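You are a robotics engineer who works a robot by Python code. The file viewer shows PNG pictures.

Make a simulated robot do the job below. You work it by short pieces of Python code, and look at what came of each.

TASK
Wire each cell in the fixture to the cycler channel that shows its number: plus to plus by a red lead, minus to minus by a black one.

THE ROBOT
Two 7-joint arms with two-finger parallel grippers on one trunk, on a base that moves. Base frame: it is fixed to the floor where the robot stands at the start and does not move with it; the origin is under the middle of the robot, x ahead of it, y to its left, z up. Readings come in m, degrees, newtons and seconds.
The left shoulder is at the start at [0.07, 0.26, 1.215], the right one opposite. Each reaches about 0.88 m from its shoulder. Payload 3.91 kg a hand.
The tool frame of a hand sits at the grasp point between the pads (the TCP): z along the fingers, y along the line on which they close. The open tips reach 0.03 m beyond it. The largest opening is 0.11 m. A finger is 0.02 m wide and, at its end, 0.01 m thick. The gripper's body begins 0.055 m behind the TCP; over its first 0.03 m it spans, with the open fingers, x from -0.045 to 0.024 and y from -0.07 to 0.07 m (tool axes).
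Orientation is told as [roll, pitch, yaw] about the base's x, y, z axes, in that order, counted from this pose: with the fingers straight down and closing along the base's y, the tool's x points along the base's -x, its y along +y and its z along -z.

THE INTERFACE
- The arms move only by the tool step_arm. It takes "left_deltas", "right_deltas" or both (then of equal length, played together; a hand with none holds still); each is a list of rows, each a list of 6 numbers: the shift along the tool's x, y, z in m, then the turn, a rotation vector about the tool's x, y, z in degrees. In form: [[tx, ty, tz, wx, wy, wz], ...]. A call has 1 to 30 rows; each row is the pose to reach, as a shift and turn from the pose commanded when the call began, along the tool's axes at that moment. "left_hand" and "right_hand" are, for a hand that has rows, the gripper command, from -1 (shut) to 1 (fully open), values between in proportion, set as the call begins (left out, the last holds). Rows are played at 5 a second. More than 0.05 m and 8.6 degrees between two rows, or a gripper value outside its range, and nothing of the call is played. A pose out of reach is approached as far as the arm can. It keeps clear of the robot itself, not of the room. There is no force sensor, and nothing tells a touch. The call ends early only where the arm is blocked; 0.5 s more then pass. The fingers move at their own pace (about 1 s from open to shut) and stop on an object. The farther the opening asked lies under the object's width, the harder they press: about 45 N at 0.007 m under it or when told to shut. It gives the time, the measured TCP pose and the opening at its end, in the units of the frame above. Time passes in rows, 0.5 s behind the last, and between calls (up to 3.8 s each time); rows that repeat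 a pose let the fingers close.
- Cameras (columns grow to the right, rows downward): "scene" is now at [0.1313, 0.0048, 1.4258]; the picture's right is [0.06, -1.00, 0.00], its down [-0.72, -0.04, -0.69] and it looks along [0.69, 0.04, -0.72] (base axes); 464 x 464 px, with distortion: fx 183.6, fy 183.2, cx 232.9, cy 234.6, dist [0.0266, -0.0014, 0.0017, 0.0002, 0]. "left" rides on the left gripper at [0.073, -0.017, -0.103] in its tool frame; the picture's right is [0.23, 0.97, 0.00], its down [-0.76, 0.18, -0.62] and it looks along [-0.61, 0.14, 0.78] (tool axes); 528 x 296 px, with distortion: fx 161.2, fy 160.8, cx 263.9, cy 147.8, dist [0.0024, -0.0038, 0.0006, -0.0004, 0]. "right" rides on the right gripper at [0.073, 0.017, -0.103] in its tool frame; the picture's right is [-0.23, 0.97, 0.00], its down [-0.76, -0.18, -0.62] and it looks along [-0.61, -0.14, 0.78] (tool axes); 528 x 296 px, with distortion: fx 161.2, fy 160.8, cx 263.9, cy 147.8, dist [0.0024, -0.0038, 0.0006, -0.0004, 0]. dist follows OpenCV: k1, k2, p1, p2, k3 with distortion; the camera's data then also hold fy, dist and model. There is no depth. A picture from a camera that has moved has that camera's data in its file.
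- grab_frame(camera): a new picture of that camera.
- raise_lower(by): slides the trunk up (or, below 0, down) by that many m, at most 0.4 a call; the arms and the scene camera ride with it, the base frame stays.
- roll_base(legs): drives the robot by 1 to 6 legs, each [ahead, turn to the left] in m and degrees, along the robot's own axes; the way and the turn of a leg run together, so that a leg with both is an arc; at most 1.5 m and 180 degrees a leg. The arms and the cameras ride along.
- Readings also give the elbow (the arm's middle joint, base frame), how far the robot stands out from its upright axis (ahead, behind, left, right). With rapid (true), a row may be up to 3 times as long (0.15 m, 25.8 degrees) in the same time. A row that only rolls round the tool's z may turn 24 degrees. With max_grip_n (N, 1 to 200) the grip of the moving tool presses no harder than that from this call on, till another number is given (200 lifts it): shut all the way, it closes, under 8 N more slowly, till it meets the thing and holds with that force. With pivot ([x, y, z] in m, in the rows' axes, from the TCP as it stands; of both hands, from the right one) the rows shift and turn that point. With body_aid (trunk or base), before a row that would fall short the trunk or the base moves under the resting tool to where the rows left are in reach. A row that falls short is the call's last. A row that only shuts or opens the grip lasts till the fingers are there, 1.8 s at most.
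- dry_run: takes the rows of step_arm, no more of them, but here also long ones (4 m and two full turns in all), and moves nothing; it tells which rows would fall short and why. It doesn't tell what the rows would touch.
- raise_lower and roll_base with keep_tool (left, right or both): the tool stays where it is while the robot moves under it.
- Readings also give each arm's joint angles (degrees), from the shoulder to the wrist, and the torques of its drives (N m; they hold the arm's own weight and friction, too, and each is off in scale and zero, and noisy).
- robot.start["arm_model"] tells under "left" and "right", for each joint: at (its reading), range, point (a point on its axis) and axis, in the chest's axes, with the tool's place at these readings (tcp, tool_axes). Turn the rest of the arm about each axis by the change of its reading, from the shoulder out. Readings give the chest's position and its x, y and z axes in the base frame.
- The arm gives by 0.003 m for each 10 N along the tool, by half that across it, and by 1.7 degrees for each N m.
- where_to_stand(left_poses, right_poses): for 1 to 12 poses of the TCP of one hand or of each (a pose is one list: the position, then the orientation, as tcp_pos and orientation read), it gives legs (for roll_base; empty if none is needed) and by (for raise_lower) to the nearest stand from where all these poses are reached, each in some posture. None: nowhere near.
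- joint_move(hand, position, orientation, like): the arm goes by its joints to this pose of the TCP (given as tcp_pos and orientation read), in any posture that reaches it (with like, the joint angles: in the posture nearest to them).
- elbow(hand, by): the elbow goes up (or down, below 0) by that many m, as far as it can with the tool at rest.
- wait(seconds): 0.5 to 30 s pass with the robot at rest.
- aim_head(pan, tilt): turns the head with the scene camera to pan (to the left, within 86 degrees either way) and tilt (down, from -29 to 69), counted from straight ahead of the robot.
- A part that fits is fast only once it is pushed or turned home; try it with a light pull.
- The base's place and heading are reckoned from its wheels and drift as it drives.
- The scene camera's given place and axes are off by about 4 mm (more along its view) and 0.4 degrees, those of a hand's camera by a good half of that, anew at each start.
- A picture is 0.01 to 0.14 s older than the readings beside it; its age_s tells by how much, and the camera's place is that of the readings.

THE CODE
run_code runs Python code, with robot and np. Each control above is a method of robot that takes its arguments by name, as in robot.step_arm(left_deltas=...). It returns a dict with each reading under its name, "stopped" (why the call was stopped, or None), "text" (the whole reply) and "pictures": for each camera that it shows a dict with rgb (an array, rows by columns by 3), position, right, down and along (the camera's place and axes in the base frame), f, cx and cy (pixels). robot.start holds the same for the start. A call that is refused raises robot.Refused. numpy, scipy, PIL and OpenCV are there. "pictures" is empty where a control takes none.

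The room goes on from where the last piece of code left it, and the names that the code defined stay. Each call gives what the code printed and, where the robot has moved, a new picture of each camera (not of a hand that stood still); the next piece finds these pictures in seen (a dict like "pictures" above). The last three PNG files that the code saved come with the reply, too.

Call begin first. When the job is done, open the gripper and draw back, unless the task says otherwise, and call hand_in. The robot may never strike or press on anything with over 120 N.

Request:
begin()

```text
The code runs in /workdir/runs/start0.
t: 0.0
left_tcp_pos: [0.5378, 0.3348, 1.2192]
left_orientation: [0.0, 0.0, 0.0]
left_finger_gap: 0.1103
left_joint angles: [140.0, 29.1, -130.6, 85.4, -83.6, 42.7, 132.9]
left_joint torques: [20.24, -4.86, 4.46, -6.24, 0.02, -0.46, -0.11]
left_elbow: [0.3053, 0.4228, 1.4649]
right_tcp_pos: [0.3128, -0.0442, 1.2374]
right_orientation: [0.0, 0.0, 0.0]
right_finger_gap: 0.1099
right_joint angles: [132.5, 9.4, -74.7, 120.2, -83.6, 46.6, -150.4]
right_joint torques: [15.14, 2.12, 5.13, -4.77, -0.09, -0.02, -0.03]
right_elbow: [0.3416, -0.2913, 1.4756]
trunk travel left (down, up): [-0.725, 0.215]
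robot x, y, heading: [0.0018, -0.0014, 0.1]
stands out: [0.592, 0.284, 0.508, 0.366]
chest position: [0.0001, 0.0006, 1.2148]
chest axes: [[1.0, 0.0, -0.0002], [0.0, 1.0, -0.0001], [0.0002, 0.0001, 1.0]]
head pan, tilt: [3.2, 46.2]
at 0 s; pictures: scene, right, left
```

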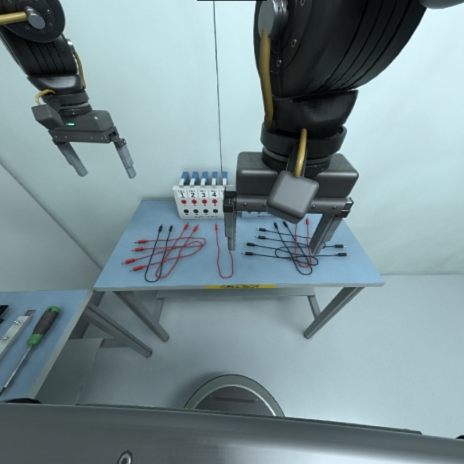

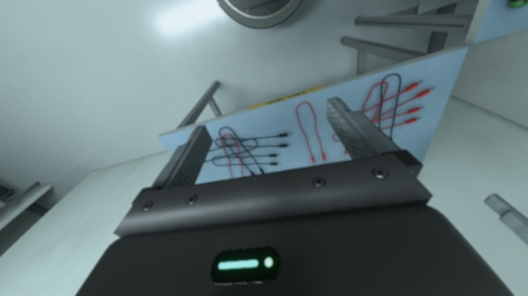

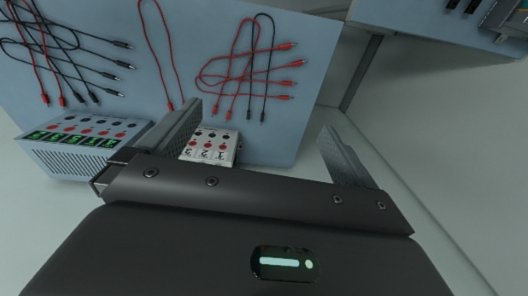

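```python
import numpy as np, cv2
from PIL import Image
s=robot.start
print(s.keys())
print(s['text'])
for k,v in s['pictures'].items():
    print(k,{a:(b if a!='rgb' else b.shape) for a,b in v.items()})
print(s['arm_model'])
def save(p,name,scale=2,crop=None):
    im=p['rgb'] if isinstance(p,dict) else p
    if crop: im=im[crop[1]:crop[3],crop[0]:crop[2]]
    im=cv2.resize(im,None,fx=scale,fy=scale,interpolation=cv2.INTER_CUBIC)
    Image.fromarray(im).save(name)
save(s['pictures']['scene'],'a.png',4,(80,150,400,310))
save(s['pictures']['left'],'b.png',3)
```

```text
dict_keys(['stopped', 'text', 't', 'left_tcp_pos', 'left_orientation', 'left_finger_gap', 'left_joint angles', 'left_joint torques', 'left_elbow', 'right_tcp_pos', 'right_orientation', 'right_finger_gap', 'right_joint angles', 'right_joint torques', 'right_elbow', 'trunk travel left (down, up)', 'robot x, y, heading', 'stands out', 'chest position', 'chest axes', 'head pan, tilt', 'pictures', 'arm_model'])
t: 0.0
left_tcp_pos: [0.5378, 0.3348, 1.2192]
left_orientation: [0.0, 0.0, 0.0]
left_finger_gap: 0.1103
left_joint angles: [140.0, 29.1, -130.6, 85.4, -83.6, 42.7, 132.9]
left_joint torques: [20.24, -4.86, 4.46, -6.24, 0.02, -0.46, -0.11]
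left_elbow: [0.3053, 0.4228, 1.4649]
right_tcp_pos: [0.3128, -0.0442, 1.2374]
right_orientation: [0.0, 0.0, 0.0]
right_finger_gap: 0.1099
right_joint angles: [132.5, 9.4, -74.7, 120.2, -83.6, 46.6, -150.4]
right_joint torques: [15.14, 2.12, 5.13, -4.77, -0.09, -0.02, -0.03]
right_elbow: [0.3416, -0.2913, 1.4756]
trunk travel left (down, up): [-0.725, 0.215]
robot x, y, heading: [0.0018, -0.0014, 0.1]
stands out: [0.592, 0.284, 0.508, 0.366]
chest position: [0.0001, 0.0006, 1.2148]
chest axes: [[1.0, 0.0, -0.0002], [0.0, 1.0, -0.0001], [0.0002, 0.0001, 1.0]]
head pan, tilt: [3.2, 46.2]
scene {'position': array([0.1313, 0.0048, 1.4258]), 'right': array([ 5.620e-02, -9.984e-01,  1.000e-04]), 'down': array([-0.7203, -0.0406, -0.6924]), 'along': array([ 0.6913,  0.0389, -0.7215]), 'f': 183.6, 'cx': 232.9, 'cy': 234.6, 'fy': 183.2, 'dist': array([ 0.0266, -0.0014,  0.0017,  0.0002,  0.    ]), 'model': 'radial', 'age_s': 0.092, 'rgb': (464, 464, 3)}
right {'position': array([ 0.2412, -0.0264,  1.3411]), 'right': array([2.278e-01, 9.738e-01, 7.000e-04]), 'down': array([ 0.7607, -0.1784,  0.6242]), 'along': array([ 0.6079, -0.1416, -0.7813]), 'f': 161.2, 'cx': 263.9, 'cy': 147.8, 'fy': 160.8, 'dist': array([ 0.0024, -0.0038,  0.0006, -0.0004,  0.    ]), 'model': 'radial', 'age_s': 0.082, 'rgb': (296, 528, 3)}
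left {'position': array([0.4657, 0.3169, 1.3225]), 'right': array([-0.2265,  0.974 , -0.0016]), 'down': array([0.7616, 0.1781, 0.623 ]), 'along': array([ 0.6072,  0.1399, -0.7821]), 'f': 161.2, 'cx': 263.9, 'cy': 147.8, 'fy': 160.8, 'dist': array([ 0.0024, -0.0038,  0.0006, -0.0004,  0.    ]), 'model': 'radial', 'age_s': 0.079, 'rgb': (296, 528, 3)}
{'left': {'at': [140.04, 29.08, -130.62, 85.39, -83.65, 42.73, 132.93], 'range': [[-66.0, 170.0], [-23.0, 147.0], [-147.0, 147.0], [2.0, 144.0], [-84.0, 84.0], [-115.0, 115.0], [-172.0, 172.0]], 'point': [[0.0698, 0.1877, 0.0001], [0.0698, 0.26, 0.0001], [0.1335, 0.3152, 0.0762], [0.305, 0.4234, 0.2494], [0.5012, 0.2956, 0.2517], [0.5371, 0.3341, 0.1947], [0.5371, 0.3341, 0.1397]], 'axis': [[0.0, -1.0, -0.0001], [-0.7666, -0.0001, 0.6422], [-0.5612, -0.486, -0.67], [0.3787, 0.569, -0.73], [-0.5002, -0.5377, -0.6787], [-0.732, 0.6813, -0.0003], [-0.0003, 0.0001, 1.0]], 'slides': [False, False, False, False, False, False, False], 'tcp': [0.5371, 0.3341, 0.0047], 'tool_axes': [[-1.0, 0.0003, -0.0003], [0.0003, 1.0, -0.0001], [0.0003, -0.0001, -1.0]]}, 'right': {'at': [132.47, 9.35, -74.69, 120.25, -83.65, 46.63, -150.42], 'range': [[-66.0, 170.0], [-23.0, 147.0], [-147.0, 147.0], [2.0, 144.0], [-84.0, 84.0], [-115.0, 115.0], [-172.0, 172.0]], 'point': [[0.0698, -0.1879, 0.0001], [0.0698, -0.2603, 0.0001], [0.1524, -0.2787, 0.0757], [0.3432, -0.2923, 0.2615], [0.2641, -0.072, 0.2665], [0.3131, -0.0442, 0.2132], [0.3131, -0.0442, 0.1582]], 'axis': [[0.0, -1.0, -0.0001], [0.6753, 0.0001, -0.7375], [0.7277, -0.1626, 0.6663], [-0.683, -0.2606, 0.6823], [0.5971, 0.3389, 0.7271], [-0.4937, 0.8696, 0.0], [0.0002, 0.0001, -1.0]], 'slides': [False, False, False, False, False, False, False], 'tcp': [0.3132, -0.0441, 0.0232], 'tool_axes': [[-1.0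, -0.0001, -0.0002], [-0.0001, 1.0, 0.0001], [0.0002, 0.0001, -1.0]]}}
at 0 s; pictures: a.png, b.png
```

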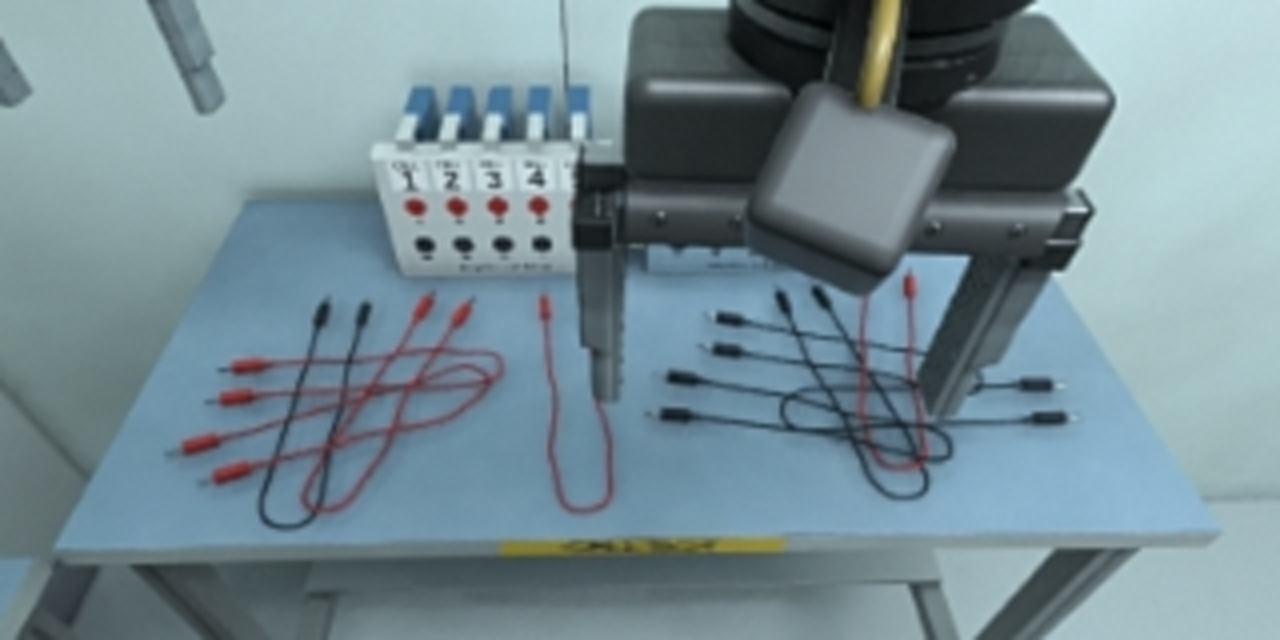

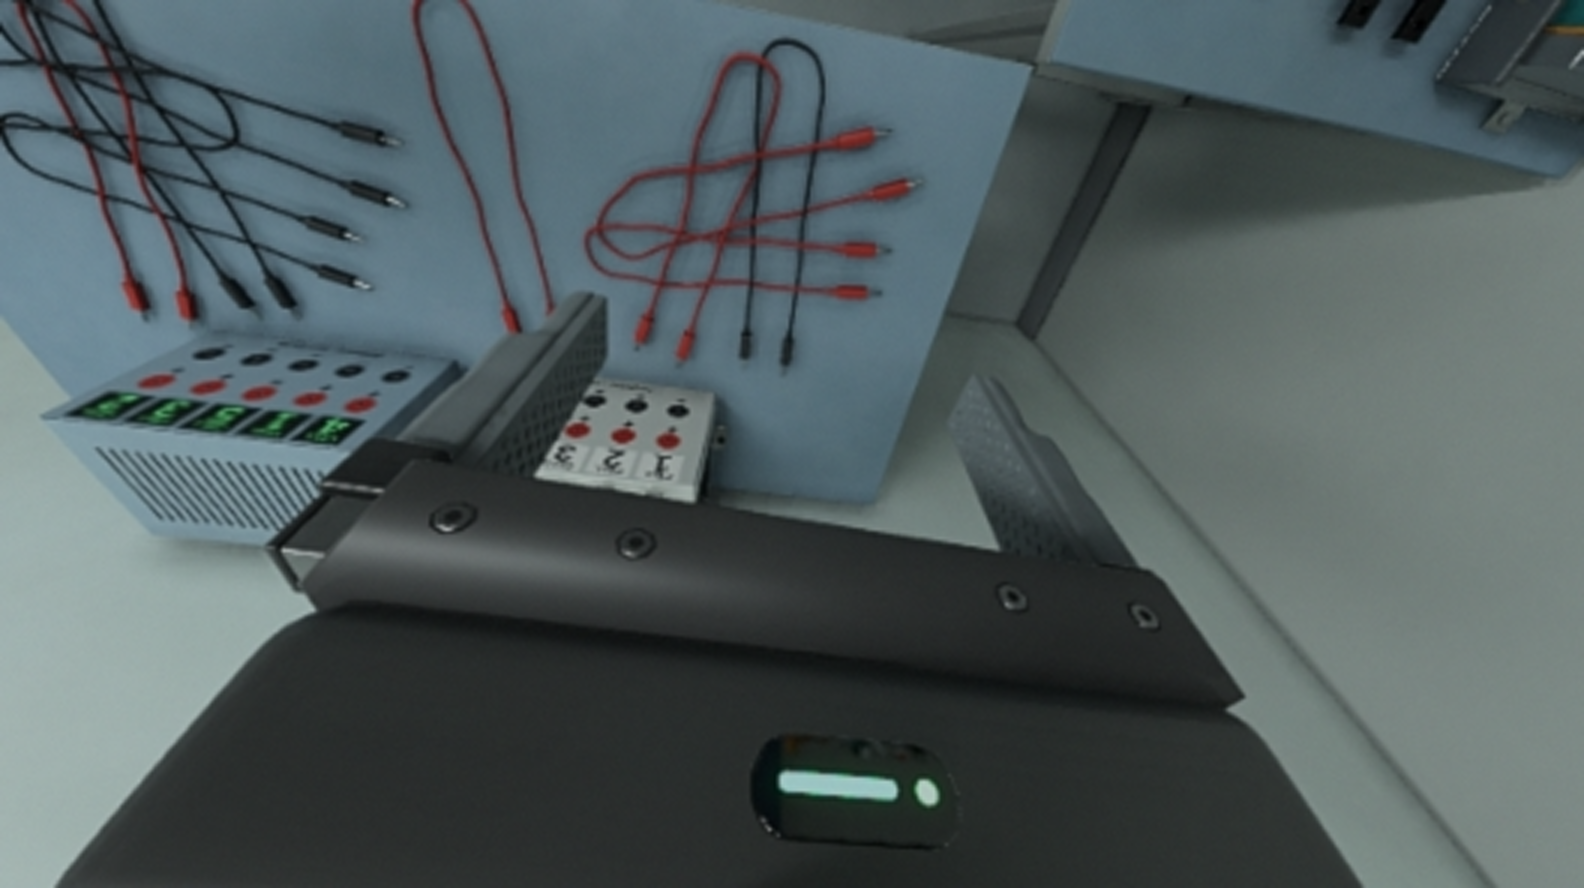

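```python
lib = r'''
import numpy as np, cv2, time, pickle
from PIL import Image
from scipy.spatial.transform import Rotation as Rot, Slerp
from scipy.optimize import least_squares
np.set_printoptions(precision=4,suppress=True,linewidth=150)
R0=np.diag([-1.,1,-1])
def o2R(o): return Rot.from_euler('xyz',o,degrees=True).as_matrix()@R0
def R2o(R): return Rot.from_matrix(R@R0.T).as_euler('xyz',degrees=True)
def unit(v):
    v=np.array(v,float); return v/np.linalg.norm(v)
def camK(p): return np.array([[p['f'],0,p['cx']],[0,p['fy'],p['cy']],[0,0,1.]])
def camR(p): return np.array([p['right'],p['down'],p['along']],float)
def ray(p,uv):
    n=cv2.undistortPoints(np.array(uv,float).reshape(1,1,2),camK(p),np.array(p['dist'],float)).ravel()
    return unit(camR(p).T@np.array([n[0],n[1],1.]))
def proj(p,X):
    X=np.array(X,float); one=X.ndim==1
    c=(X.reshape(-1,3)-p['position'])@camR(p).T
    x=c[:,0]/c[:,2];y=c[:,1]/c[:,2];r2=x*x+y*y
    k1,k2,p1,p2,k3=p['dist']
    f=1+k1*r2+k2*r2*r2
    xd=x*f+2*p1*x*y+p2*(r2+2*x*x); yd=y*f+p1*(r2+2*y*y)+2*p2*x*y
    o=np.c_[p['f']*xd+p['cx'],p['fy']*yd+p['cy']]
    return o[0] if one else o
def tri(obs):
    A=np.zeros((3,3));b=np.zeros(3)
    for p,uv in obs:
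        d=ray(p,uv);M=np.eye(3)-np.outer(d,d);A+=M;b+=M@p['position']
    X=np.linalg.solve(A,b)
    return X,[float(np.linalg.norm(proj(p,X)-uv).round(2)) for p,uv in obs]
def hit(p,uv,z=None,n=None,X0=None):
    d=ray(p,uv)
    if z is not None: n=np.array([0,0,1.]);X0=np.array([0,0,z])
    t=np.dot(np.array(X0)-p['position'],n)/np.dot(d,n)
    return p['position']+t*d
def save(p,name,scale=2,crop=None,rot=False,gamma=1.0):
    im=p['rgb'] if isinstance(p,dict) else p
    if crop: im=im[crop[1]:crop[3],crop[0]:crop[2]]
    if gamma!=1: im=(255*(im/255.)**gamma).astype(np.uint8)
    im=cv2.resize(im,None,fx=scale,fy=scale,interpolation=cv2.INTER_CUBIC)
    if rot: im=im[::-1,::-1]
    Image.fromarray(np.ascontiguousarray(im)).save(name)
'''
open('lib.py','w').write(lib); exec(lib)
P=s['pictures']
def sc(u,v): return (80+(u+.5)/4-.5,150+(v+.5)/4-.5)
def lf(u,v): return ((u+.5)/3-.5,(v+.5)/3-.5)
for a,b in [((365,312),(744,345)),((322,314),(786,350)),((232,471),(853,139)),((676,414),(362,133)),((415,207),(668,440)),((425,244),(679,410)),((497,206),(577,430)),((57,550),(1034,67)),((249,201),(877,500)),((910,285),(134,295))]:
    print(tri([(P['scene'],sc(*a)),(P['left'],lf(*b))]))
```

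```text
(array([0.7136, 0.3191, 0.8466]), [0.18, 0.25])
(array([0.7077, 0.3651, 0.8477]), [0.05, 0.07])
(array([0.503 , 0.3797, 0.8424]), [0.9, 1.26])
(array([ 0.5967, -0.0326,  0.8337]), [0.22, 0.37])
(array([0.7866, 0.2615, 0.9404]), [0.27, 0.39])
(array([0.7885, 0.2618, 0.8857]), [0.49, 0.69])
(array([0.7963, 0.1722, 0.9383]), [0.3, 0.45])
(array([0.4245, 0.5082, 0.8262]), [0.46, 0.62])
(array([0.9115, 0.5361, 0.8449]), [1.06, 1.29])
(array([ 0.8066, -0.3116,  0.8352]), [0.3, 0.52])
at 0 s; pictures: none, as the robot has not moved
```

```python
lib2 = r'''
ST={'last':None}
CMD={}
def upd(r):
    ST['last']=r
    return r
def meas(h,r=None):
    r=r or ST['last']
    return np.array(r[h+'_tcp_pos'],float),o2R(r[h+'_orientation'])
def sync(h=None):
    for k in ([h] if h else ['left','right']): CMD[k]=meas(k)
def interp(p0,Ra,p1,Rb,ds,da):
    rv=Rot.from_matrix(Rb@Ra.T).as_rotvec()
    n=max(1,int(np.ceil(max(np.linalg.norm(p1-p0)/ds,np.degrees(np.linalg.norm(rv))/da)-1e-9)))
    return [(p0+(p1-p0)*i/n,Rot.from_rotvec(rv*i/n).as_matrix()@Ra) for i in range(1,n+1)]
def rows_of(h,poses,c=None):
    p0,Ra=c or CMD[h]
    return [[float(x) for x in np.r_[Ra.T@(p-p0),np.degrees(Rot.from_matrix(Ra.T@R).as_rotvec())]] for p,R in poses]
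def plan(h,wps,ds,da):
    p,R=CMD[h];out=[]
    for q,Q in wps:
        q=np.array(q,float); Q=R if Q is None else (o2R(Q) if np.shape(Q)==(3,) else Q)
        out+=interp(p,R,q,Q,ds,da);p,R=q,Q
    return out
def go(left=None,right=None,ds=0.035,da=7,lg=None,rg=None,hold=0,quiet=False,**kw):
    pl={h:plan(h,w,ds,da) for h,w in (('left',left),('right',right)) if w is not None}
    n=max(len(v) for v in pl.values())+hold
    for h in pl: pl[h]+=[pl[h][-1]]*(n-len(pl[h]))
    for i in range(0,n,30):
        a={h+'_deltas':rows_of(h,v[i:i+30]) for h,v in pl.items()}
        if lg is not None:a['left_hand']=lg
        if rg is not None:a['right_hand']=rg
        r=upd(robot.step_arm(**a,**kw))
        for h,v in pl.items(): CMD[h]=v[i:i+30][-1]
        if r['stopped']:
            print('STOPPED',r['stopped']); print(r['text'][:600])
            for h in pl: sync(h)
            break
    if not quiet:
        for h in pl: rep(h)
    return r
def rep(h):
    r=ST['last'];p,R=meas(h)
    print(h,p,np.array(r[h+'_orientation']),'gap',r[h+'_finger_gap'],'err mm',((p-CMD[h][0])*1000).round(1),np.degrees(Rot.from_matrix(R@CMD[h][1].T).as_rotvec()).round(1),'q',r[h+'_joint angles'])
def mv(h,wps,g=None,**kw):
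    return go(**{h:wps,h[0]+'g':g},**kw)
def dry(h,wps):
    p,R=CMD[h];ps=[]
    for q,Q in wps:
        Q=R if Q is None else (o2R(Q) if np.shape(Q)==(3,) else Q); R=Q; ps.append((np.array(q,float),Q))
    r=robot.dry_run(**{h+'_deltas':rows_of(h,ps)})
    return r['text']
def G(gap): return float(np.clip(gap/0.055-1,-1,1))
def grab(c):
    return robot.grab_frame(camera=c)['pictures'][c]
'''
open('lib2.py','w').write(lib2); exec(lib2)
upd(s); sync()
print(dry('right',[([0.42,-0.33,1.22],[0,0,0])]))
print(dry('left',[([0.42,0.36,1.22],[0,0,0])]))
r=go(left=[([0.42,0.36,1.22],[0,0,0])],right=[([0.42,-0.33,1.22],[0,0,0])])
print(r['text'])
r=upd(robot.roll_base(legs=[[0.09,0]])); print(r['text']); sync()
```

```text
right hand would fall short: row 1 (row 1: joint 1, 3, 7 at its end (1 is at the shoulder); short by 0.135 m and 0.0 degrees; another posture of the arm reaches the last pose; with body_aid the robot looks for a place from which the rows are in reach)
every row is in reach
left [0.4199 0.3568 1.2191] [0. 0. 0.] gap 0.1103 err mm [-0.1 -3.2 -0.9] [0. 0. 0.] q [155.2, 42.5, -132.1, 114.7, -80.4, 42.9, 148.3]
right [ 0.3749 -0.2034  1.2277] [-0.2  0.2 -0.1] gap 0.1099 err mm [-45.1 126.6   7.7] [-0.2  0.2 -0.1] q [169.5, 16.9, -145.5, 126.1, -32.2, 50.2, -172.6]
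t: 2.4
left_tcp_pos: [0.4199, 0.3568, 1.2191]
left_orientation: [0.0, 0.0, 0.0]
left_finger_gap: 0.1103
left_joint angles: [155.2, 42.5, -132.1, 114.7, -80.4, 42.9, 148.3]
left_joint torques: [13.51, -8.43, 5.04, -6.27, 0.11, -0.47, -0.12]
left_elbow: [0.2134, 0.4981, 1.4742]
right_tcp_pos: [0.3749, -0.2034, 1.2277]
right_orientation: [-0.2, 0.2, -0.1]
right_finger_gap: 0.1099
right_joint angles: [169.5, 16.9, -145.5, 126.1, -32.2, 50.2, -172.6]
right_joint torques: [9.99, -0.85, 2.34, -5.34, -0.17, -0.1, -0.01]
right_elbow: [0.1608, -0.3515, 1.571]
right hand out of reach, approached as far as the arm can: row 6 (row 6: joint 1, 3, 7 at its end (1 is at the shoulder); short by 0.032 m and 0.0 degrees)
left joints allow a turn about the tool's z of: [320.0, -20.0]
right joints allow a turn about the tool's z of: [340.0, 0.0]
trunk travel left (down, up): [-0.725, 0.215]
robot x, y, heading: [0.0018, -0.0014, 0.1]
stands out: [0.473, 0.284, 0.579, 0.427]
chest position: [0.0, 0.0005, 1.2125]
chest axes: [[1.0, -0.0002, 0.0], [0.0002, 1.0, 0.0], [0.0, 0.0, 1.0]]
head pan, tilt: [3.2, 46.2]
t: 4.2
left_tcp_pos: [0.5088, 0.3571, 1.2202]
left_orientation: [0.0, -0.1, 0.0]
left_finger_gap: 0.1103
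left_joint angles: [155.3, 42.5, -132.1, 114.7, -80.5, 43.0, 148.2]
left_joint torques: [13.92, -8.22, 5.06, -5.94, 0.1, -0.52, -0.08]
left_elbow: [0.3046, 0.4988, 1.4738]
right_tcp_pos: [0.4627, -0.2051, 1.2278]
right_orientation: [-0.2, 0.1, -0.1]
right_finger_gap: 0.1099
right_joint angles: [169.4, 17.0, -145.5, 126.1, -32.3, 50.3, -172.7]
right_joint torques: [10.4, -1.26, 2.26, -5.56, -0.09, -0.14, 0.03]
right_elbow: [0.253, -0.3523, 1.5706]
trunk travel left (down, up): [-0.724, 0.216]
robot x, y, heading: [0.0892, -0.0004, -0.1]
stands out: [0.47, 0.284, 0.58, 0.428]
chest position: [0.0888, -0.0007, 1.2133]
chest axes: [[1.0, -0.0006, 0.0017], [0.0006, 1.0, 0.0], [-0.0017, 0.0, 1.0]]
head pan, tilt: [3.2, 46.2]
at 4 s; pictures: scene, right, left
```

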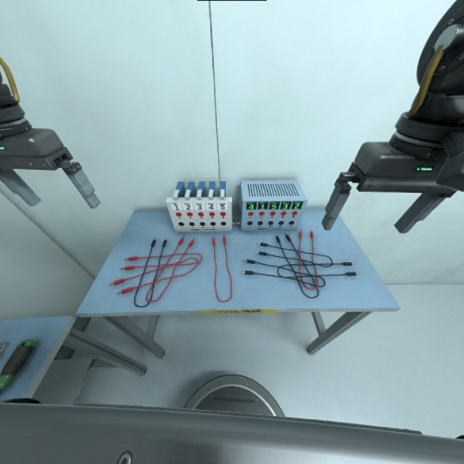

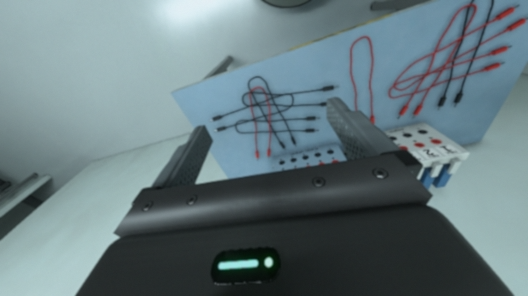

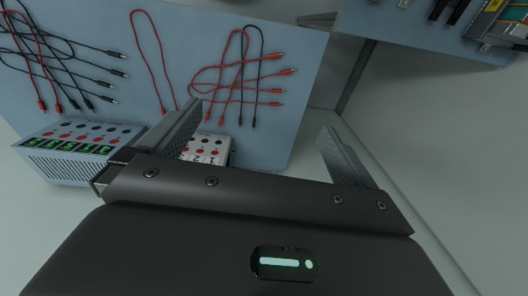

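```python
lib3 = r'''
AM=robot.start['arm_model']
def fk(h,q,full=False,chest=None):
    m=AM[h];T=np.eye(4);pts=[]
    for i in range(7):
        a=unit(m['axis'][i]);p=np.array(m['point'][i])
        pts.append(T[:3,:3]@p+T[:3,3])
        Ri=Rot.from_rotvec(a*np.radians(q[i]-m['at'][i])).as_matrix()
        Ti=np.eye(4);Ti[:3,:3]=Ri;Ti[:3,3]=p-Ri@p
        T=T@Ti
    p=T[:3,:3]@np.array(m['tcp'])+T[:3,3];R=T[:3,:3]@np.array(m['tool_axes']).T
    c=np.array(ST['last']['chest position']) if chest is None else np.array(chest);C=np.array(ST['last']['chest axes']).T
    if full: return C@p+c,C@R,np.array(pts)@C.T+c
    return C@p+c,C@R
def ik(h,p,R,q0,chest=None,w=0.002):
    rg=np.array(AM[h]['range']);mid=rg.mean(1);half=(rg[:,1]-rg[:,0])/2
    def f(q,w):
        a,A=fk(h,q,chest=chest)
        return np.r_[a-p,0.2*Rot.from_matrix(A@R.T).as_rotvec(),w*((q-mid)/half)**3]
    q0=np.clip(q0,rg[:,0]+.1,rg[:,1]-.1)
    so=least_squares(f,q0,bounds=(rg[:,0],rg[:,1]),args=(w,),max_nfev=60,x_scale=30)
    e=np.linalg.norm(f(so.x,0))
    return so.x,e,float(np.min(np.minimum(so.x-rg[:,0],rg[:,1]-so.x)))
def iks(h,p,R,n=8,chest=None):
    rg=np.array(AM[h]['range']);rs=np.random.RandomState(0);out=[]
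    for i in range(n):
        q,e,m=ik(h,np.array(p),R,rs.uniform(rg[:,0]*.8,rg[:,1]*.8),chest)
        if e<0.002 and not any(np.abs(q-o[0]).max()<10 for o in out): out.append((q,e,m))
    return sorted(out,key=lambda o:-o[2])
def tiltR(az,tilt,top=True):
    """fingers lean by tilt from straight down toward azimuth az; top: camera on the upper/far side"""
    a=np.radians(az);t=np.radians(tilt)
    f=np.array([np.cos(a),np.sin(a),0]);u=np.array([0,0,1.])
    z=f*np.sin(t)-u*np.cos(t);x=f*np.cos(t)+u*np.sin(t)
    if not top:x=-x
    return np.c_[x,np.cross(z,x),z]
'''
open('lib3.py','w').write(lib3); exec(lib3)
for h in ['left','right']: print(fk(h,ST['last'][h+'_joint angles'])[0],meas(h)[0])
t0=time.time()
for h,y in [('left',0.26),('left',0.08),('left',-0.2),('right',-0.05),('right',-0.25)]:
  for top,tl in [(False,35),(True,35),(True,55)]:
    R=tiltR(0,tl,top);p=np.array([0.77,y,0.885])-0.025*R[:,2]
    so=iks(h,p,R,5)
    print(h,y,top,tl,[(o[0].round(0),round(o[2]),fk(h,o[0],True)[2][3].round(2)) for o in so[:2]])
print(time.time()-t0)
save(seen['scene'],'a.png',5,(100,165,380,320))
```

```text
[0.5076 0.3566 1.2194] [0.5088 0.3571 1.2202]
[ 0.4625 -0.2042  1.2276] [ 0.4627 -0.2051  1.2278]
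left 0.26 False 35 [(array([ 32.,   1.,  -7.,  94.,  28., -91., -20.]), 24, array([0.38, 0.26, 0.91])), (array([ 78.,  37., -86.,  90., -61., -36., 133.]), 23, array([0.47, 0.46, 1.15]))]
left 0.26 True 35 [(array([ 83.,  37., -96.,  91., -57., -33., -44.]), 27, array([0.48, 0.46, 1.17])), (array([ 35.,   1., -13.,  91.,  56., -91., 137.]), 24, array([0.4 , 0.26, 0.92]))]
left 0.26 True 55 [(array([ 51.,  42., -64., 102., -26., -59., -87.]), 42, array([0.4 , 0.49, 1.04])), (array([ 22., -14.,  11., 103.,  12., -67., 152.]), 9, array([0.32, 0.18, 0.88]))]
left 0.08 False 35 [(array([ 37.,  -1., -29.,  88.,  -2., -90.,  32.]), 22, array([0.41, 0.23, 0.93])), (array([ 80.,  12., -89.,  79., -70., -40., 149.]), 14, array([0.53, 0.31, 1.15]))]
left 0.08 True 35 [(array([  88.,   10., -104.,   81.,  -62.,  -32.,  -23.]), 22, array([0.54, 0.3 , 1.2 ])), (array([ 41.,  -7., -39.,  80.,  64., -88., 155.]), 16, array([0.42, 0.2 , 0.95]))]
left 0.08 True 55 [(array([ 60.,  20., -76.,  93., -35., -73., -70.]), 42, array([0.48, 0.36, 1.04])), (array([ 26., -11., -29.,  91.,  51., -60., 155.]), 12, array([0.34, 0.17, 0.89]))]
left -0.2 False 35 []
left -0.2 True 35 []
left -0.2 True 55 []
right -0.05 False 35 [(array([ 40.,  -3., -30.,  84., -22., -90.,  51.]), 20, array([ 0.42, -0.23,  0.94])), (array([ 79.,   7., -87.,  74., -71., -42., 148.]), 13, array([ 0.53, -0.28,  1.14]))]
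right -0.05 True 35 [(array([  88.,    6., -104.,   77.,  -63.,  -32.,  -22.]), 21, array([ 0.54, -0.27,  1.19])), (array([  43.,   -3.,  -26.,   80.,  -47.,  -89., -106.]), 20, array([ 0.44, -0.23,  0.96]))]
right -0.05 True 55 [(array([ 61.,  15., -76.,  90., -35., -74., -70.]), 38, array([ 0.49, -0.33,  1.04])), (array([ 28., -13., -34.,  87.,  54., -59., 157.]), 10, array([ 0.35, -0.16,  0.9 ]))]
right -0.25 False 35 [(array([ 32.,   1.,  -9.,  94.,  27., -91., -18.]), 24, array([ 0.38, -0.26,  0.91])), (array([ 78.,  35., -87.,  90., -62., -36., 134.]), 22, array([ 0.48, -0.45,  1.15]))]
right -0.25 True 35 [(array([ 84.,  35., -97.,  91., -57., -33., -42.]), 27, array([ 0.48, -0.45,  1.18])), (array([ 35.,   1., -15.,  91.,  56., -91., 139.]), 24, array([ 0.4 , -0.26,  0.92]))]
right -0.25 True 55 [(array([ 51.,  41., -64., 102., -26., -60., -86.]), 42, array([ 0.4 , -0.49,  1.03])), (array([ 21., -13.,   8., 102.,  15., -66., 152.]), 10, array([ 0.32, -0.18,  0.88]))]
11.222249031066895
at 4 s; pictures: a.png
```

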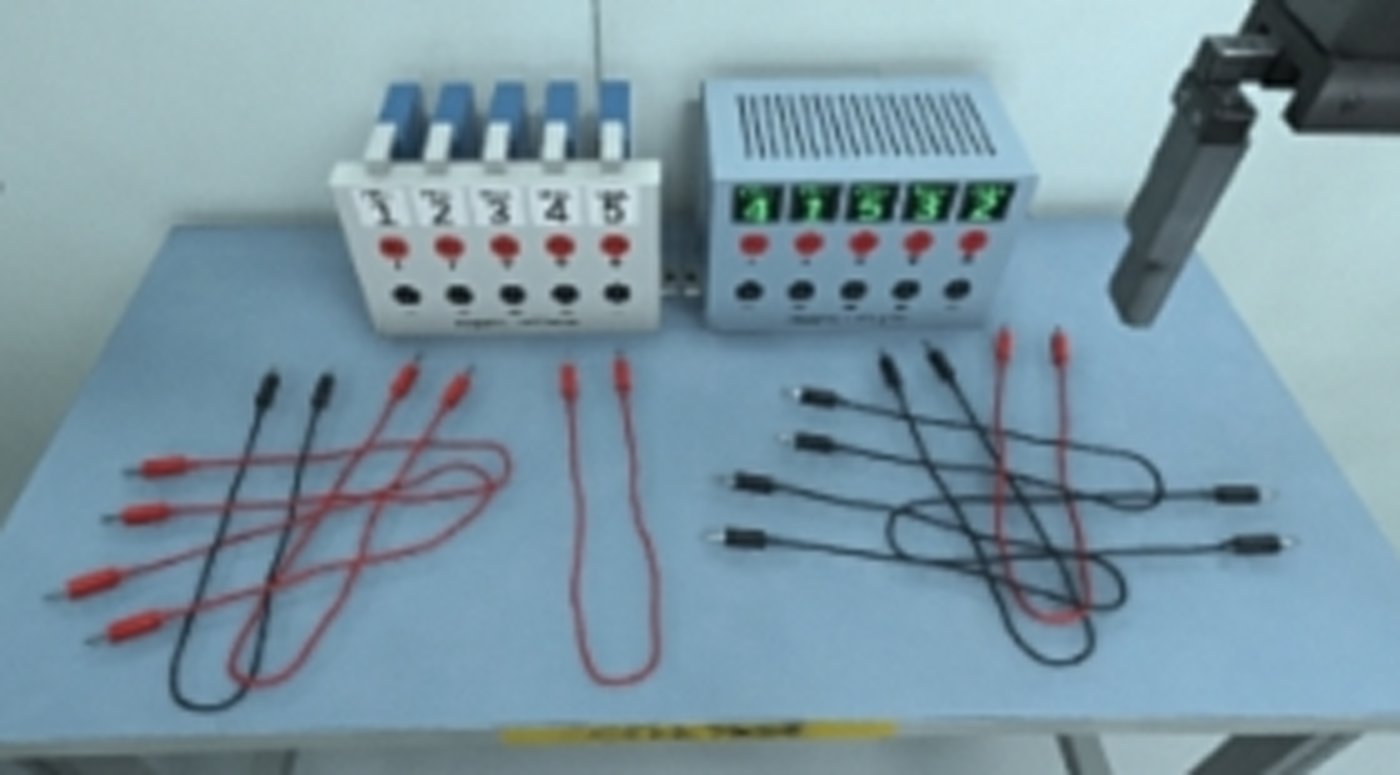

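```python
def jm(h,p,R,like=None):
    kw={} if like is None else {'like':[float(x) for x in like]}
    r=upd(robot.joint_move(hand=h,position=[float(x) for x in p],orientation=[float(x) for x in R2o(R)],**kw))
    if r['stopped']: print('STOPPED',r['stopped']); sync(h)
    else: CMD[h]=(np.array(p,float),R)
    rep(h); return r
R=tiltR(0,50)
for h,y in [('left',0.26),('right',-0.24)]:
    q,e,m=ik(h,np.array([0.60,y,1.10]),R,[70,40,-85,100,-40,-45,-60]); print(q,e,m)
    r=jm(h,[0.60,y,1.10],R,q)
print(r['text'])
```

```text
[ 131.509    33.8425 -128.3716  142.3426  -66.334   -37.6212   12.8251] 5.76357059258294e-05 1.6573906421115794
left [0.6001 0.261  1.0998] [ -0.2  49.8 179.6] gap 0.1103 err mm [ 0.1  1.  -0.2] [ 0.1  0.2 -0.2] q [130.9, 34.1, -126.9, 142.8, -67.9, -37.3, 13.4]
[ 132.5439   27.3911 -129.5857  142.3373  -65.9784  -37.3753   19.0913] 5.7155065145749734e-05 1.6627107523942186
right [ 0.6013 -0.239   1.0999] [ -0.1  50.2 179.7] gap 0.1099 err mm [ 1.3  1.  -0.1] [ 0.1 -0.2 -0.2] q [132.7, 26.9, -130.7, 142.5, -65.2, -38.2, 19.5]
t: 11.1
left_tcp_pos: [0.6001, 0.2599, 1.1]
left_orientation: [0.0, 49.8, 180.1]
left_finger_gap: 0.1103
left_joint angles: [130.8, 34.2, -127.0, 142.7, -67.8, -37.4, 13.4]
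left_joint torques: [17.32, -3.77, 4.51, -3.91, -0.23, -1.16, -0.13]
left_elbow: [0.4209, 0.4508, 1.4138]
right_tcp_pos: [0.6013, -0.239, 1.0999]
right_orientation: [-0.1, 50.2, 179.7]
right_finger_gap: 0.1099
right_joint angles: [132.7, 26.9, -130.7, 142.5, -65.2, -38.2, 19.5]
right_joint torques: [17.62, -2.4, 4.27, -2.3, -0.55, -0.84, -0.04]
right_elbow: [0.428, -0.4113, 1.438]
trunk travel left (down, up): [-0.724, 0.216]
robot x, y, heading: [0.0891, -0.0004, -0.1]
stands out: [0.54, 0.284, 0.532, 0.488]
chest position: [0.0911, -0.0005, 1.214]
chest axes: [[1.0, -0.0006, -0.0003], [0.0006, 1.0, -0.0003], [0.0003, 0.0003, 1.0]]
head pan, tilt: [3.2, 46.2]
at 11 s; pictures: scene, right, left
```

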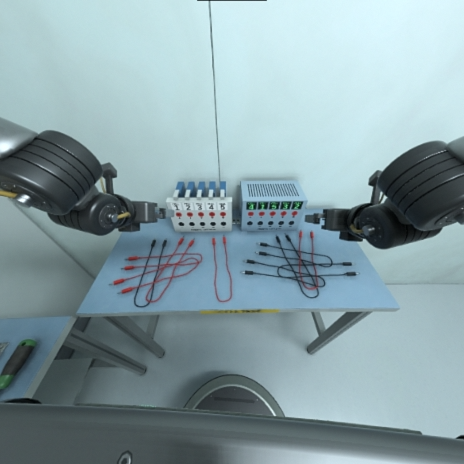

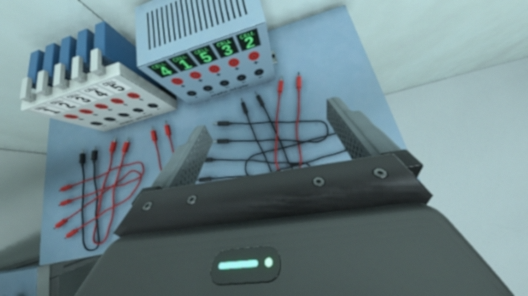

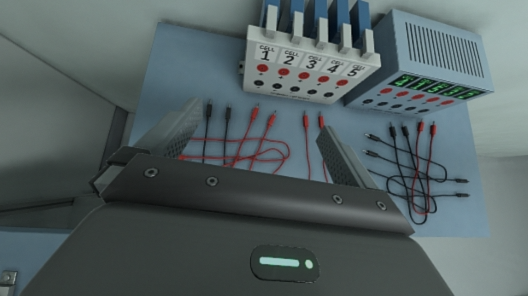

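```python
V={'left':[],'right':[]}
def keep(h,r=None,tag=''):
    r=r or ST['last']; p=dict(r['pictures'][h]); p['tcp'],p['R']=meas(h,r); p['cmd']=CMD[h]; p['q']=r[h+'_joint angles']; p['tag']=tag; p['gap']=r[h+'_finger_gap']
    V[h].append(p); return p
R=tiltR(0,70)
print(dry('left',[([0.70,0.19,0.94],R)]));print(dry('right',[([0.72,-0.16,0.94],R)]))
r=go(left=[([0.68,0.19,1.0],tiltR(0,60)),([0.70,0.19,0.94],R)],right=[([0.69,-0.16,1.0],tiltR(0,60)),([0.72,-0.16,0.94],R)],hold=2)
print(r['text']);print(r['pictures'].keys())
a=keep('left');b=keep('right')
save(a,'a.png',3);save(b,'b.png',3)
```

```text
every row is in reach
every row is in reach
left [0.7001 0.1905 0.9412] [   0.7   69.7 -179.3] gap 0.1103 err mm [0.1 0.5 1.2] [-0.2  0.3  0. ] q [100.5, 14.7, -141.1, 114.4, -46.4, -77.9, 5.6]
right [ 0.7196 -0.1606  0.9378] [  -0.1   69.9 -179.8] gap 0.1099 err mm [-0.4 -0.6 -2.2] [0.  0.1 0.3] q [98.9, 11.4, -137.9, 108.7, -47.9, -74.8, 4.6]
t: 13.5
left_tcp_pos: [0.7001, 0.1905, 0.9412]
left_orientation: [0.7, 69.7, -179.3]
left_finger_gap: 0.1103
left_joint angles: [100.5, 14.7, -141.1, 114.4, -46.4, -77.9, 5.6]
left_joint torques: [23.23, -0.21, 4.16, -2.22, -0.15, -1.37, -0.13]
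left_elbow: [0.5297, 0.3346, 1.2601]
right_tcp_pos: [0.7196, -0.1606, 0.9378]
right_orientation: [-0.1, 69.9, -179.8]
right_finger_gap: 0.1099
right_joint angles: [98.9, 11.4, -137.9, 108.7, -47.9, -74.8, 4.6]
right_joint torques: [25.08, -0.28, 4.84, -1.39, -0.18, -1.01, -0.04]
right_elbow: [0.5337, -0.3127, 1.252]
left joints allow a turn about the tool's z of: [200.0, -360.0]
right joints allow a turn about the tool's z of: [360.0, -200.0]
trunk travel left (down, up): [-0.724, 0.216]
robot x, y, heading: [0.0891, -0.0004, -0.1]
stands out: [0.661, 0.284, 0.41, 0.385]
chest position: [0.0906, -0.001, 1.2154]
chest axes: [[1.0, -0.0006, 0.0], [0.0006, 1.0, 0.0], [0.0, 0.0, 1.0]]
head pan, tilt: [3.2, 46.2]
dict_keys([])
Traceback (most recent call last):
  File "code6", line 10, in <module>
    a=keep('left');b=keep('right')
  File "code6", line 4, in keep
    r=r or ST['last']; p=dict(r['pictures'][h]); p['tcp'],p['R']=meas(h,r); p['cmd']=CMD[h]; p['q']=r[h+'_joint angles']; p['tag']=tag; p['gap']=r[h+'_finger_gap']
                              ~~~~~~~~~~~~~^^^
KeyError: 'left'
at 13 s; pictures: scene, right, left
```

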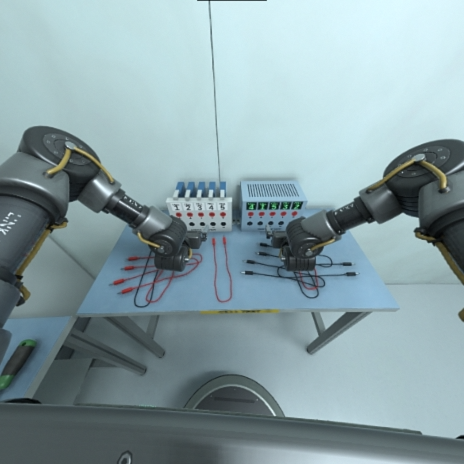

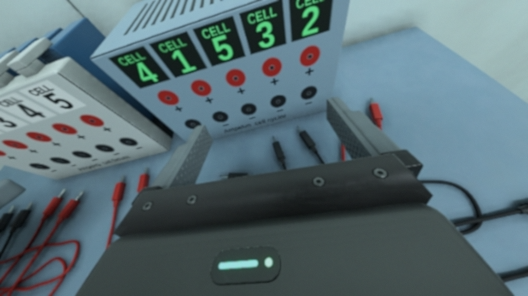

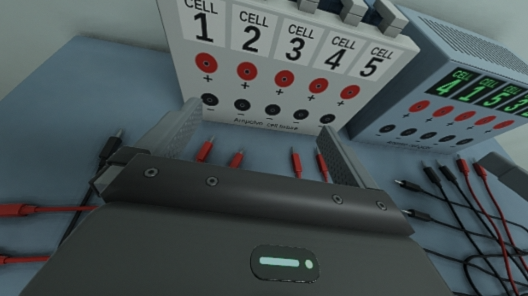

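```python
def snap(h,tag=''):
    r=robot.grab_frame(camera=h); p=dict(r['pictures'][h])
    if 'left_tcp_pos' in r: upd(r)
    r=ST['last']
    if h in V:
        p['tcp'],p['R']=meas(h,r); p['cmd']=CMD[h]; p['q']=r[h+'_joint angles']; p['tag']=tag; p['gap']=r[h+'_finger_gap']; V[h].append(p)
    return p
r=robot.grab_frame(camera='left'); print(r.keys()); print(r['text'])
a=snap('left');b=snap('right')
for p in (a,b):
    print(p['R'].T@(p['position']-p['tcp']), camR(p)@p['R'], p['tcp'],p['cmd'][0])
save(a,'a.png',5,(150,0,440,190));save(b,'b.png',5,(110,0,400,190))
```

```text
dict_keys(['stopped', 'text', 'taken', 'pictures'])
taken
[ 0.0726 -0.0174 -0.1019] [[ 0.2264  0.9741  0.0008]
 [-0.7613  0.1773 -0.6238]
 [-0.6077  0.1405  0.7816]] [0.7001 0.1905 0.9412] [0.7  0.19 0.94]
[ 0.0724  0.0164 -0.1025] [[-0.2261  0.9741 -0.0009]
 [-0.7617 -0.1774 -0.6231]
 [-0.6071 -0.1402  0.7822]] [ 0.7196 -0.1606  0.9378] [ 0.72 -0.16  0.94]
at 13 s; pictures: a.png, b.png
```

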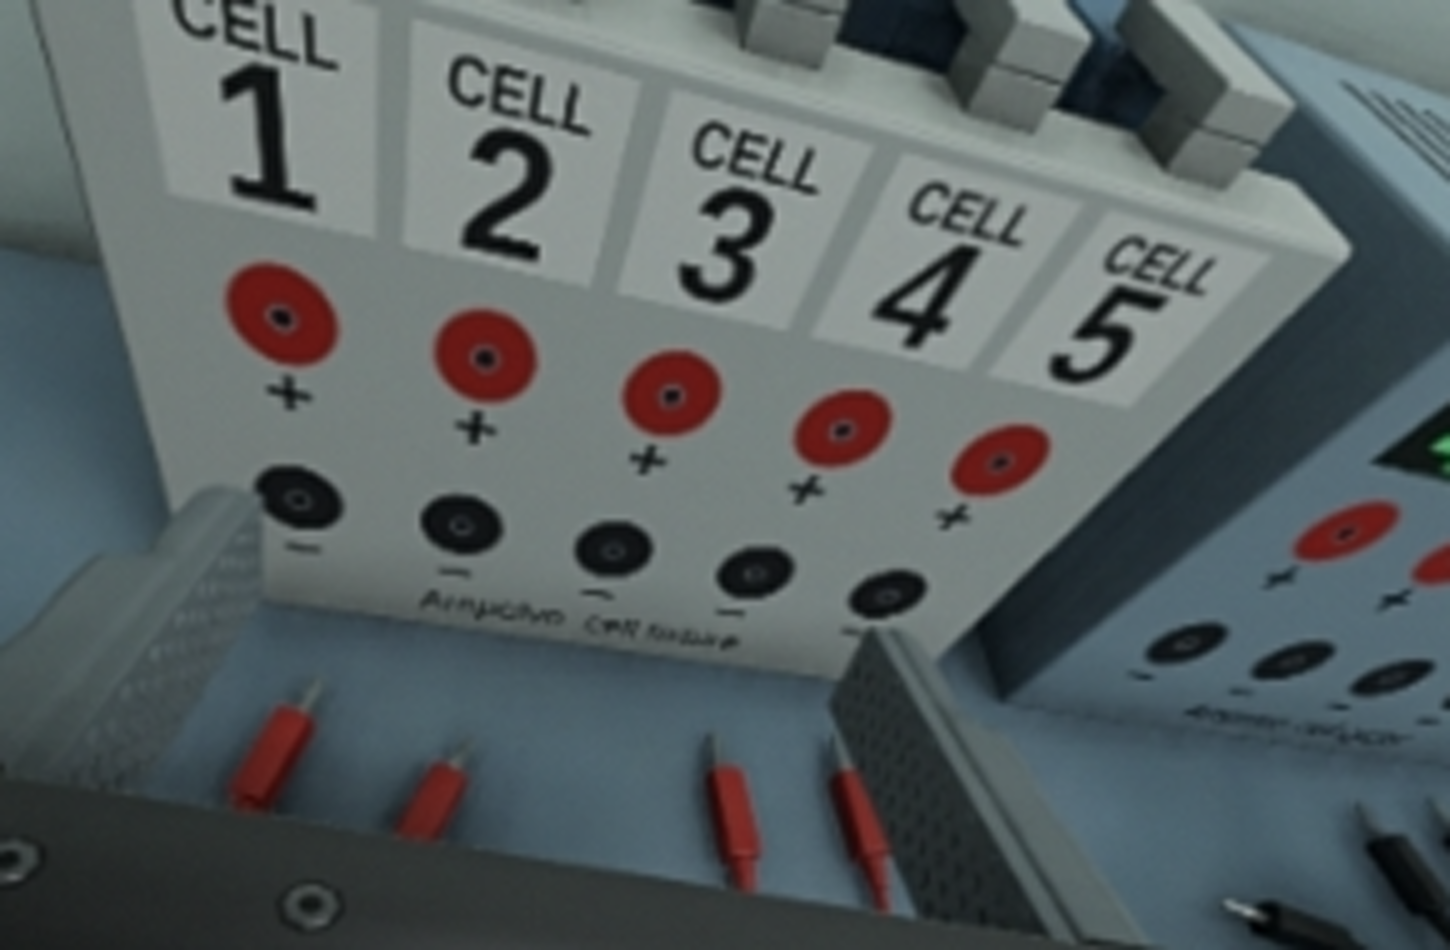

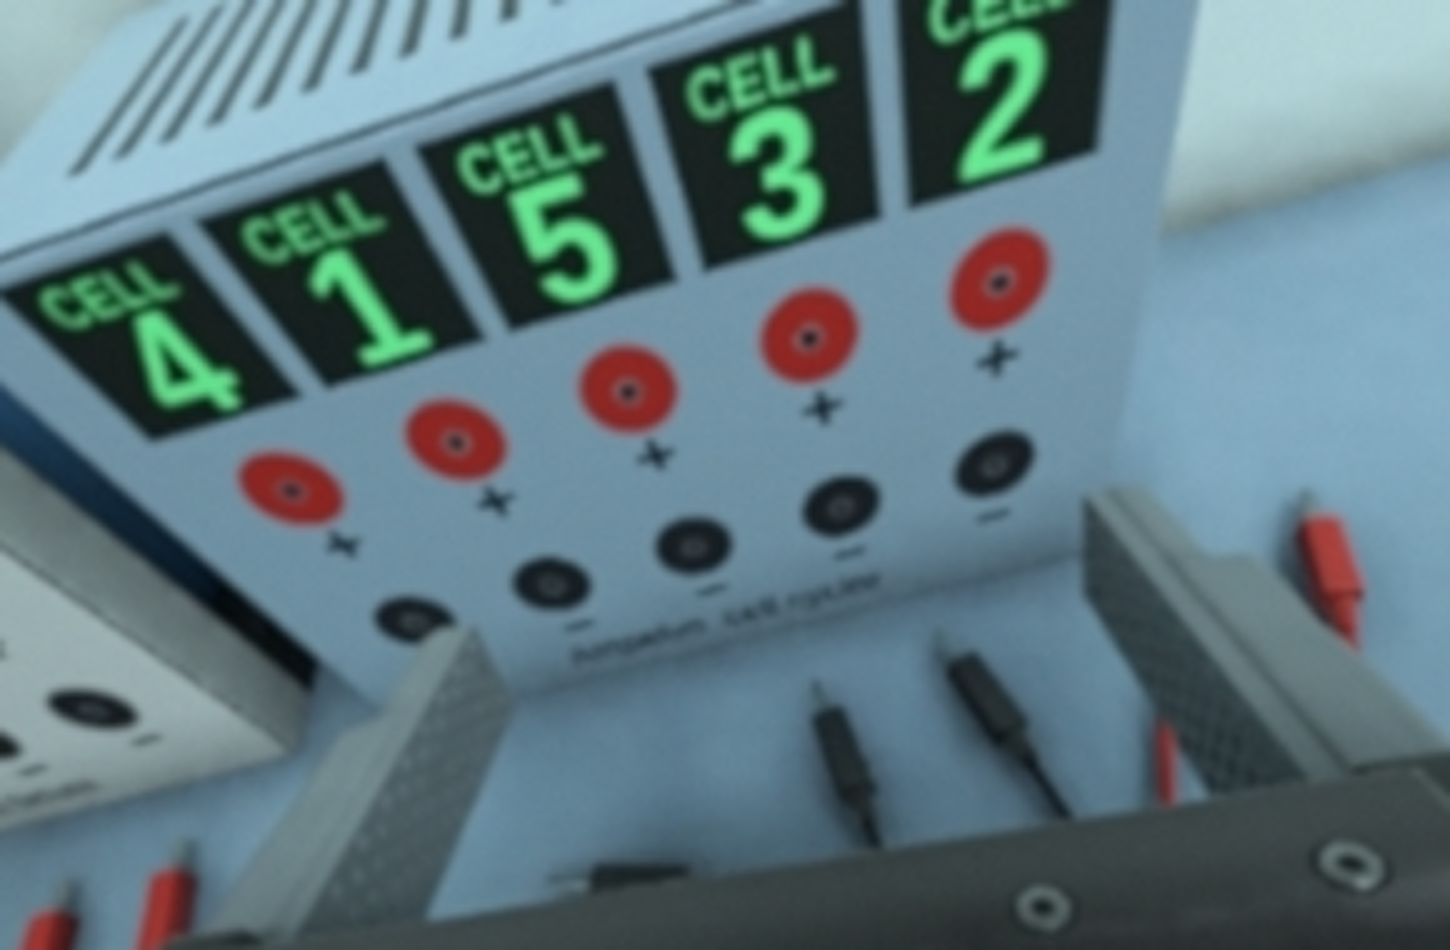

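```python
def rollR(R,a): return R@Rot.from_euler('z',a,degrees=True).as_matrix()
views=[((0.70,0.0,0.96),0,80,0),((0.69,0.05,0.97),-20,70,0),((0.69,-0.04,0.97),10,65,20),((0.70,0.0,0.96),0,65,-25),((0.72,0.03,0.95),0,50,0),((0.725,-0.04,0.92),0,45,0),((0.725,0.06,0.92),0,45,0),((0.66,0.0,0.99),-15,55,10)]
for (d,az,tl,ro) in views:
    pl=np.array([d[0],0.19+d[1],d[2]]);pr=np.array([d[0]+0.025,-0.165-d[1],d[2]])
    Rl=rollR(tiltR(az,tl),ro);Rr=rollR(tiltR(-az,tl),-ro)
    r=go(left=[(pl,Rl)],right=[(pr,Rr)],hold=3,quiet=True)
    if r['stopped']: break
    for h in ('left','right'):
        p=snap(h,'cal'); c=p['cmd']
        print(h,'tcp err',((p['tcp']-c[0])*1e3).round(1),'cam in cmd',(c[1].T@(p['position']-c[0])*1e3).round(1),'cam in meas',(p['R'].T@(p['position']-p['tcp'])*1e3).round(1),np.degrees(Rot.from_matrix(p['R']@c[1].T).as_rotvec()).round(2),p['q'])
def sheet(ps,name,cols=3,sc=1):
    ims=[cv2.resize(p['rgb'] if isinstance(p,dict) else p,None,fx=sc,fy=sc,interpolation=cv2.INTER_CUBIC) for p in ps]
    while len(ims)%cols: ims.append(np.zeros_like(ims[0]))
    Image.fromarray(np.vstack([np.hstack(ims[i:i+cols]) for i in range(0,len(ims),cols)])).save(name)
sheet(V['left'],'a.png');sheet(V['right'],'b.png')
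```

```text
left tcp err [-0.1  0.4 -0.7] cam in cmd [  73.8  -17.3 -101.8] cam in meas [  74.3  -16.6 -101.9] [-0.19  0.1   0.02] [96.5, 17.2, -137.1, 114.4, -49.1, -91.0, 3.7]
right tcp err [-0.1  0.  -1.4] cam in cmd [  71.4   16.8 -103. ] cam in meas [  72.8   16.5 -103.2] [ 0.  -0.   0.2] [97.3, 11.8, -138.1, 108.2, -48.4, -86.1, 5.3]
left tcp err [  8.4 -39.4  -7.9] cam in cmd [ 59.3  38.5 -91.5] cam in meas [  74.2  -19.3 -103.5] [-1.12 -7.57 14.98] [99.2, 6.9, -147.2, 114.2, -81.2, -87.9, 46.8]
right tcp err [ 9.6 44.  -9.5] cam in cmd [ 55.1 -48.7 -88.4] cam in meas [  72.7   16.9 -103.5] [  1.4   -8.73 -17.41] [101.3, 4.7, -147.0, 108.8, -57.9, -82.6, 24.7]
STOPPED stopped in row 6 (left hand): the arm was blocked (arm near the other arm); the commanded pose is now the measured one
t: 17.9
left_tcp_pos: [0.7144, 0.1414, 0.9636]
left_orientation: [-32.0, 69.2, 161.4]
left_finger_gap: 0.1103
left_joint angles: [57.5, 19.6, -68.1, 104.3, -66.8, -102.1, -49.0]
left_joint torques: [22.37, 0.26, 6.08, 1.41, 0.51, -1.13, -0.08]
left_elbow: [0.4778, 0.3597, 1.0273]
right_tcp_pos: [0.7444, -0.1113, 0.9643]
right_orientation: [32.0, 70.3, -164.2]
right_finger_gap: 0.1099
right_joint angles: [61.6, 11.5, -70.4, 91.3, -76.1, -102.2, -36.4]
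right_joint torques: [25.01, -1.07, 6.16, 2.01, 0.13, -0.86, 0.02]
right_elbow: [0.4961, -0.309, 1.0417]
left joints allow a turn about the tool'
at 18 s; pictures: scene, right, left, a.png, b.png
```

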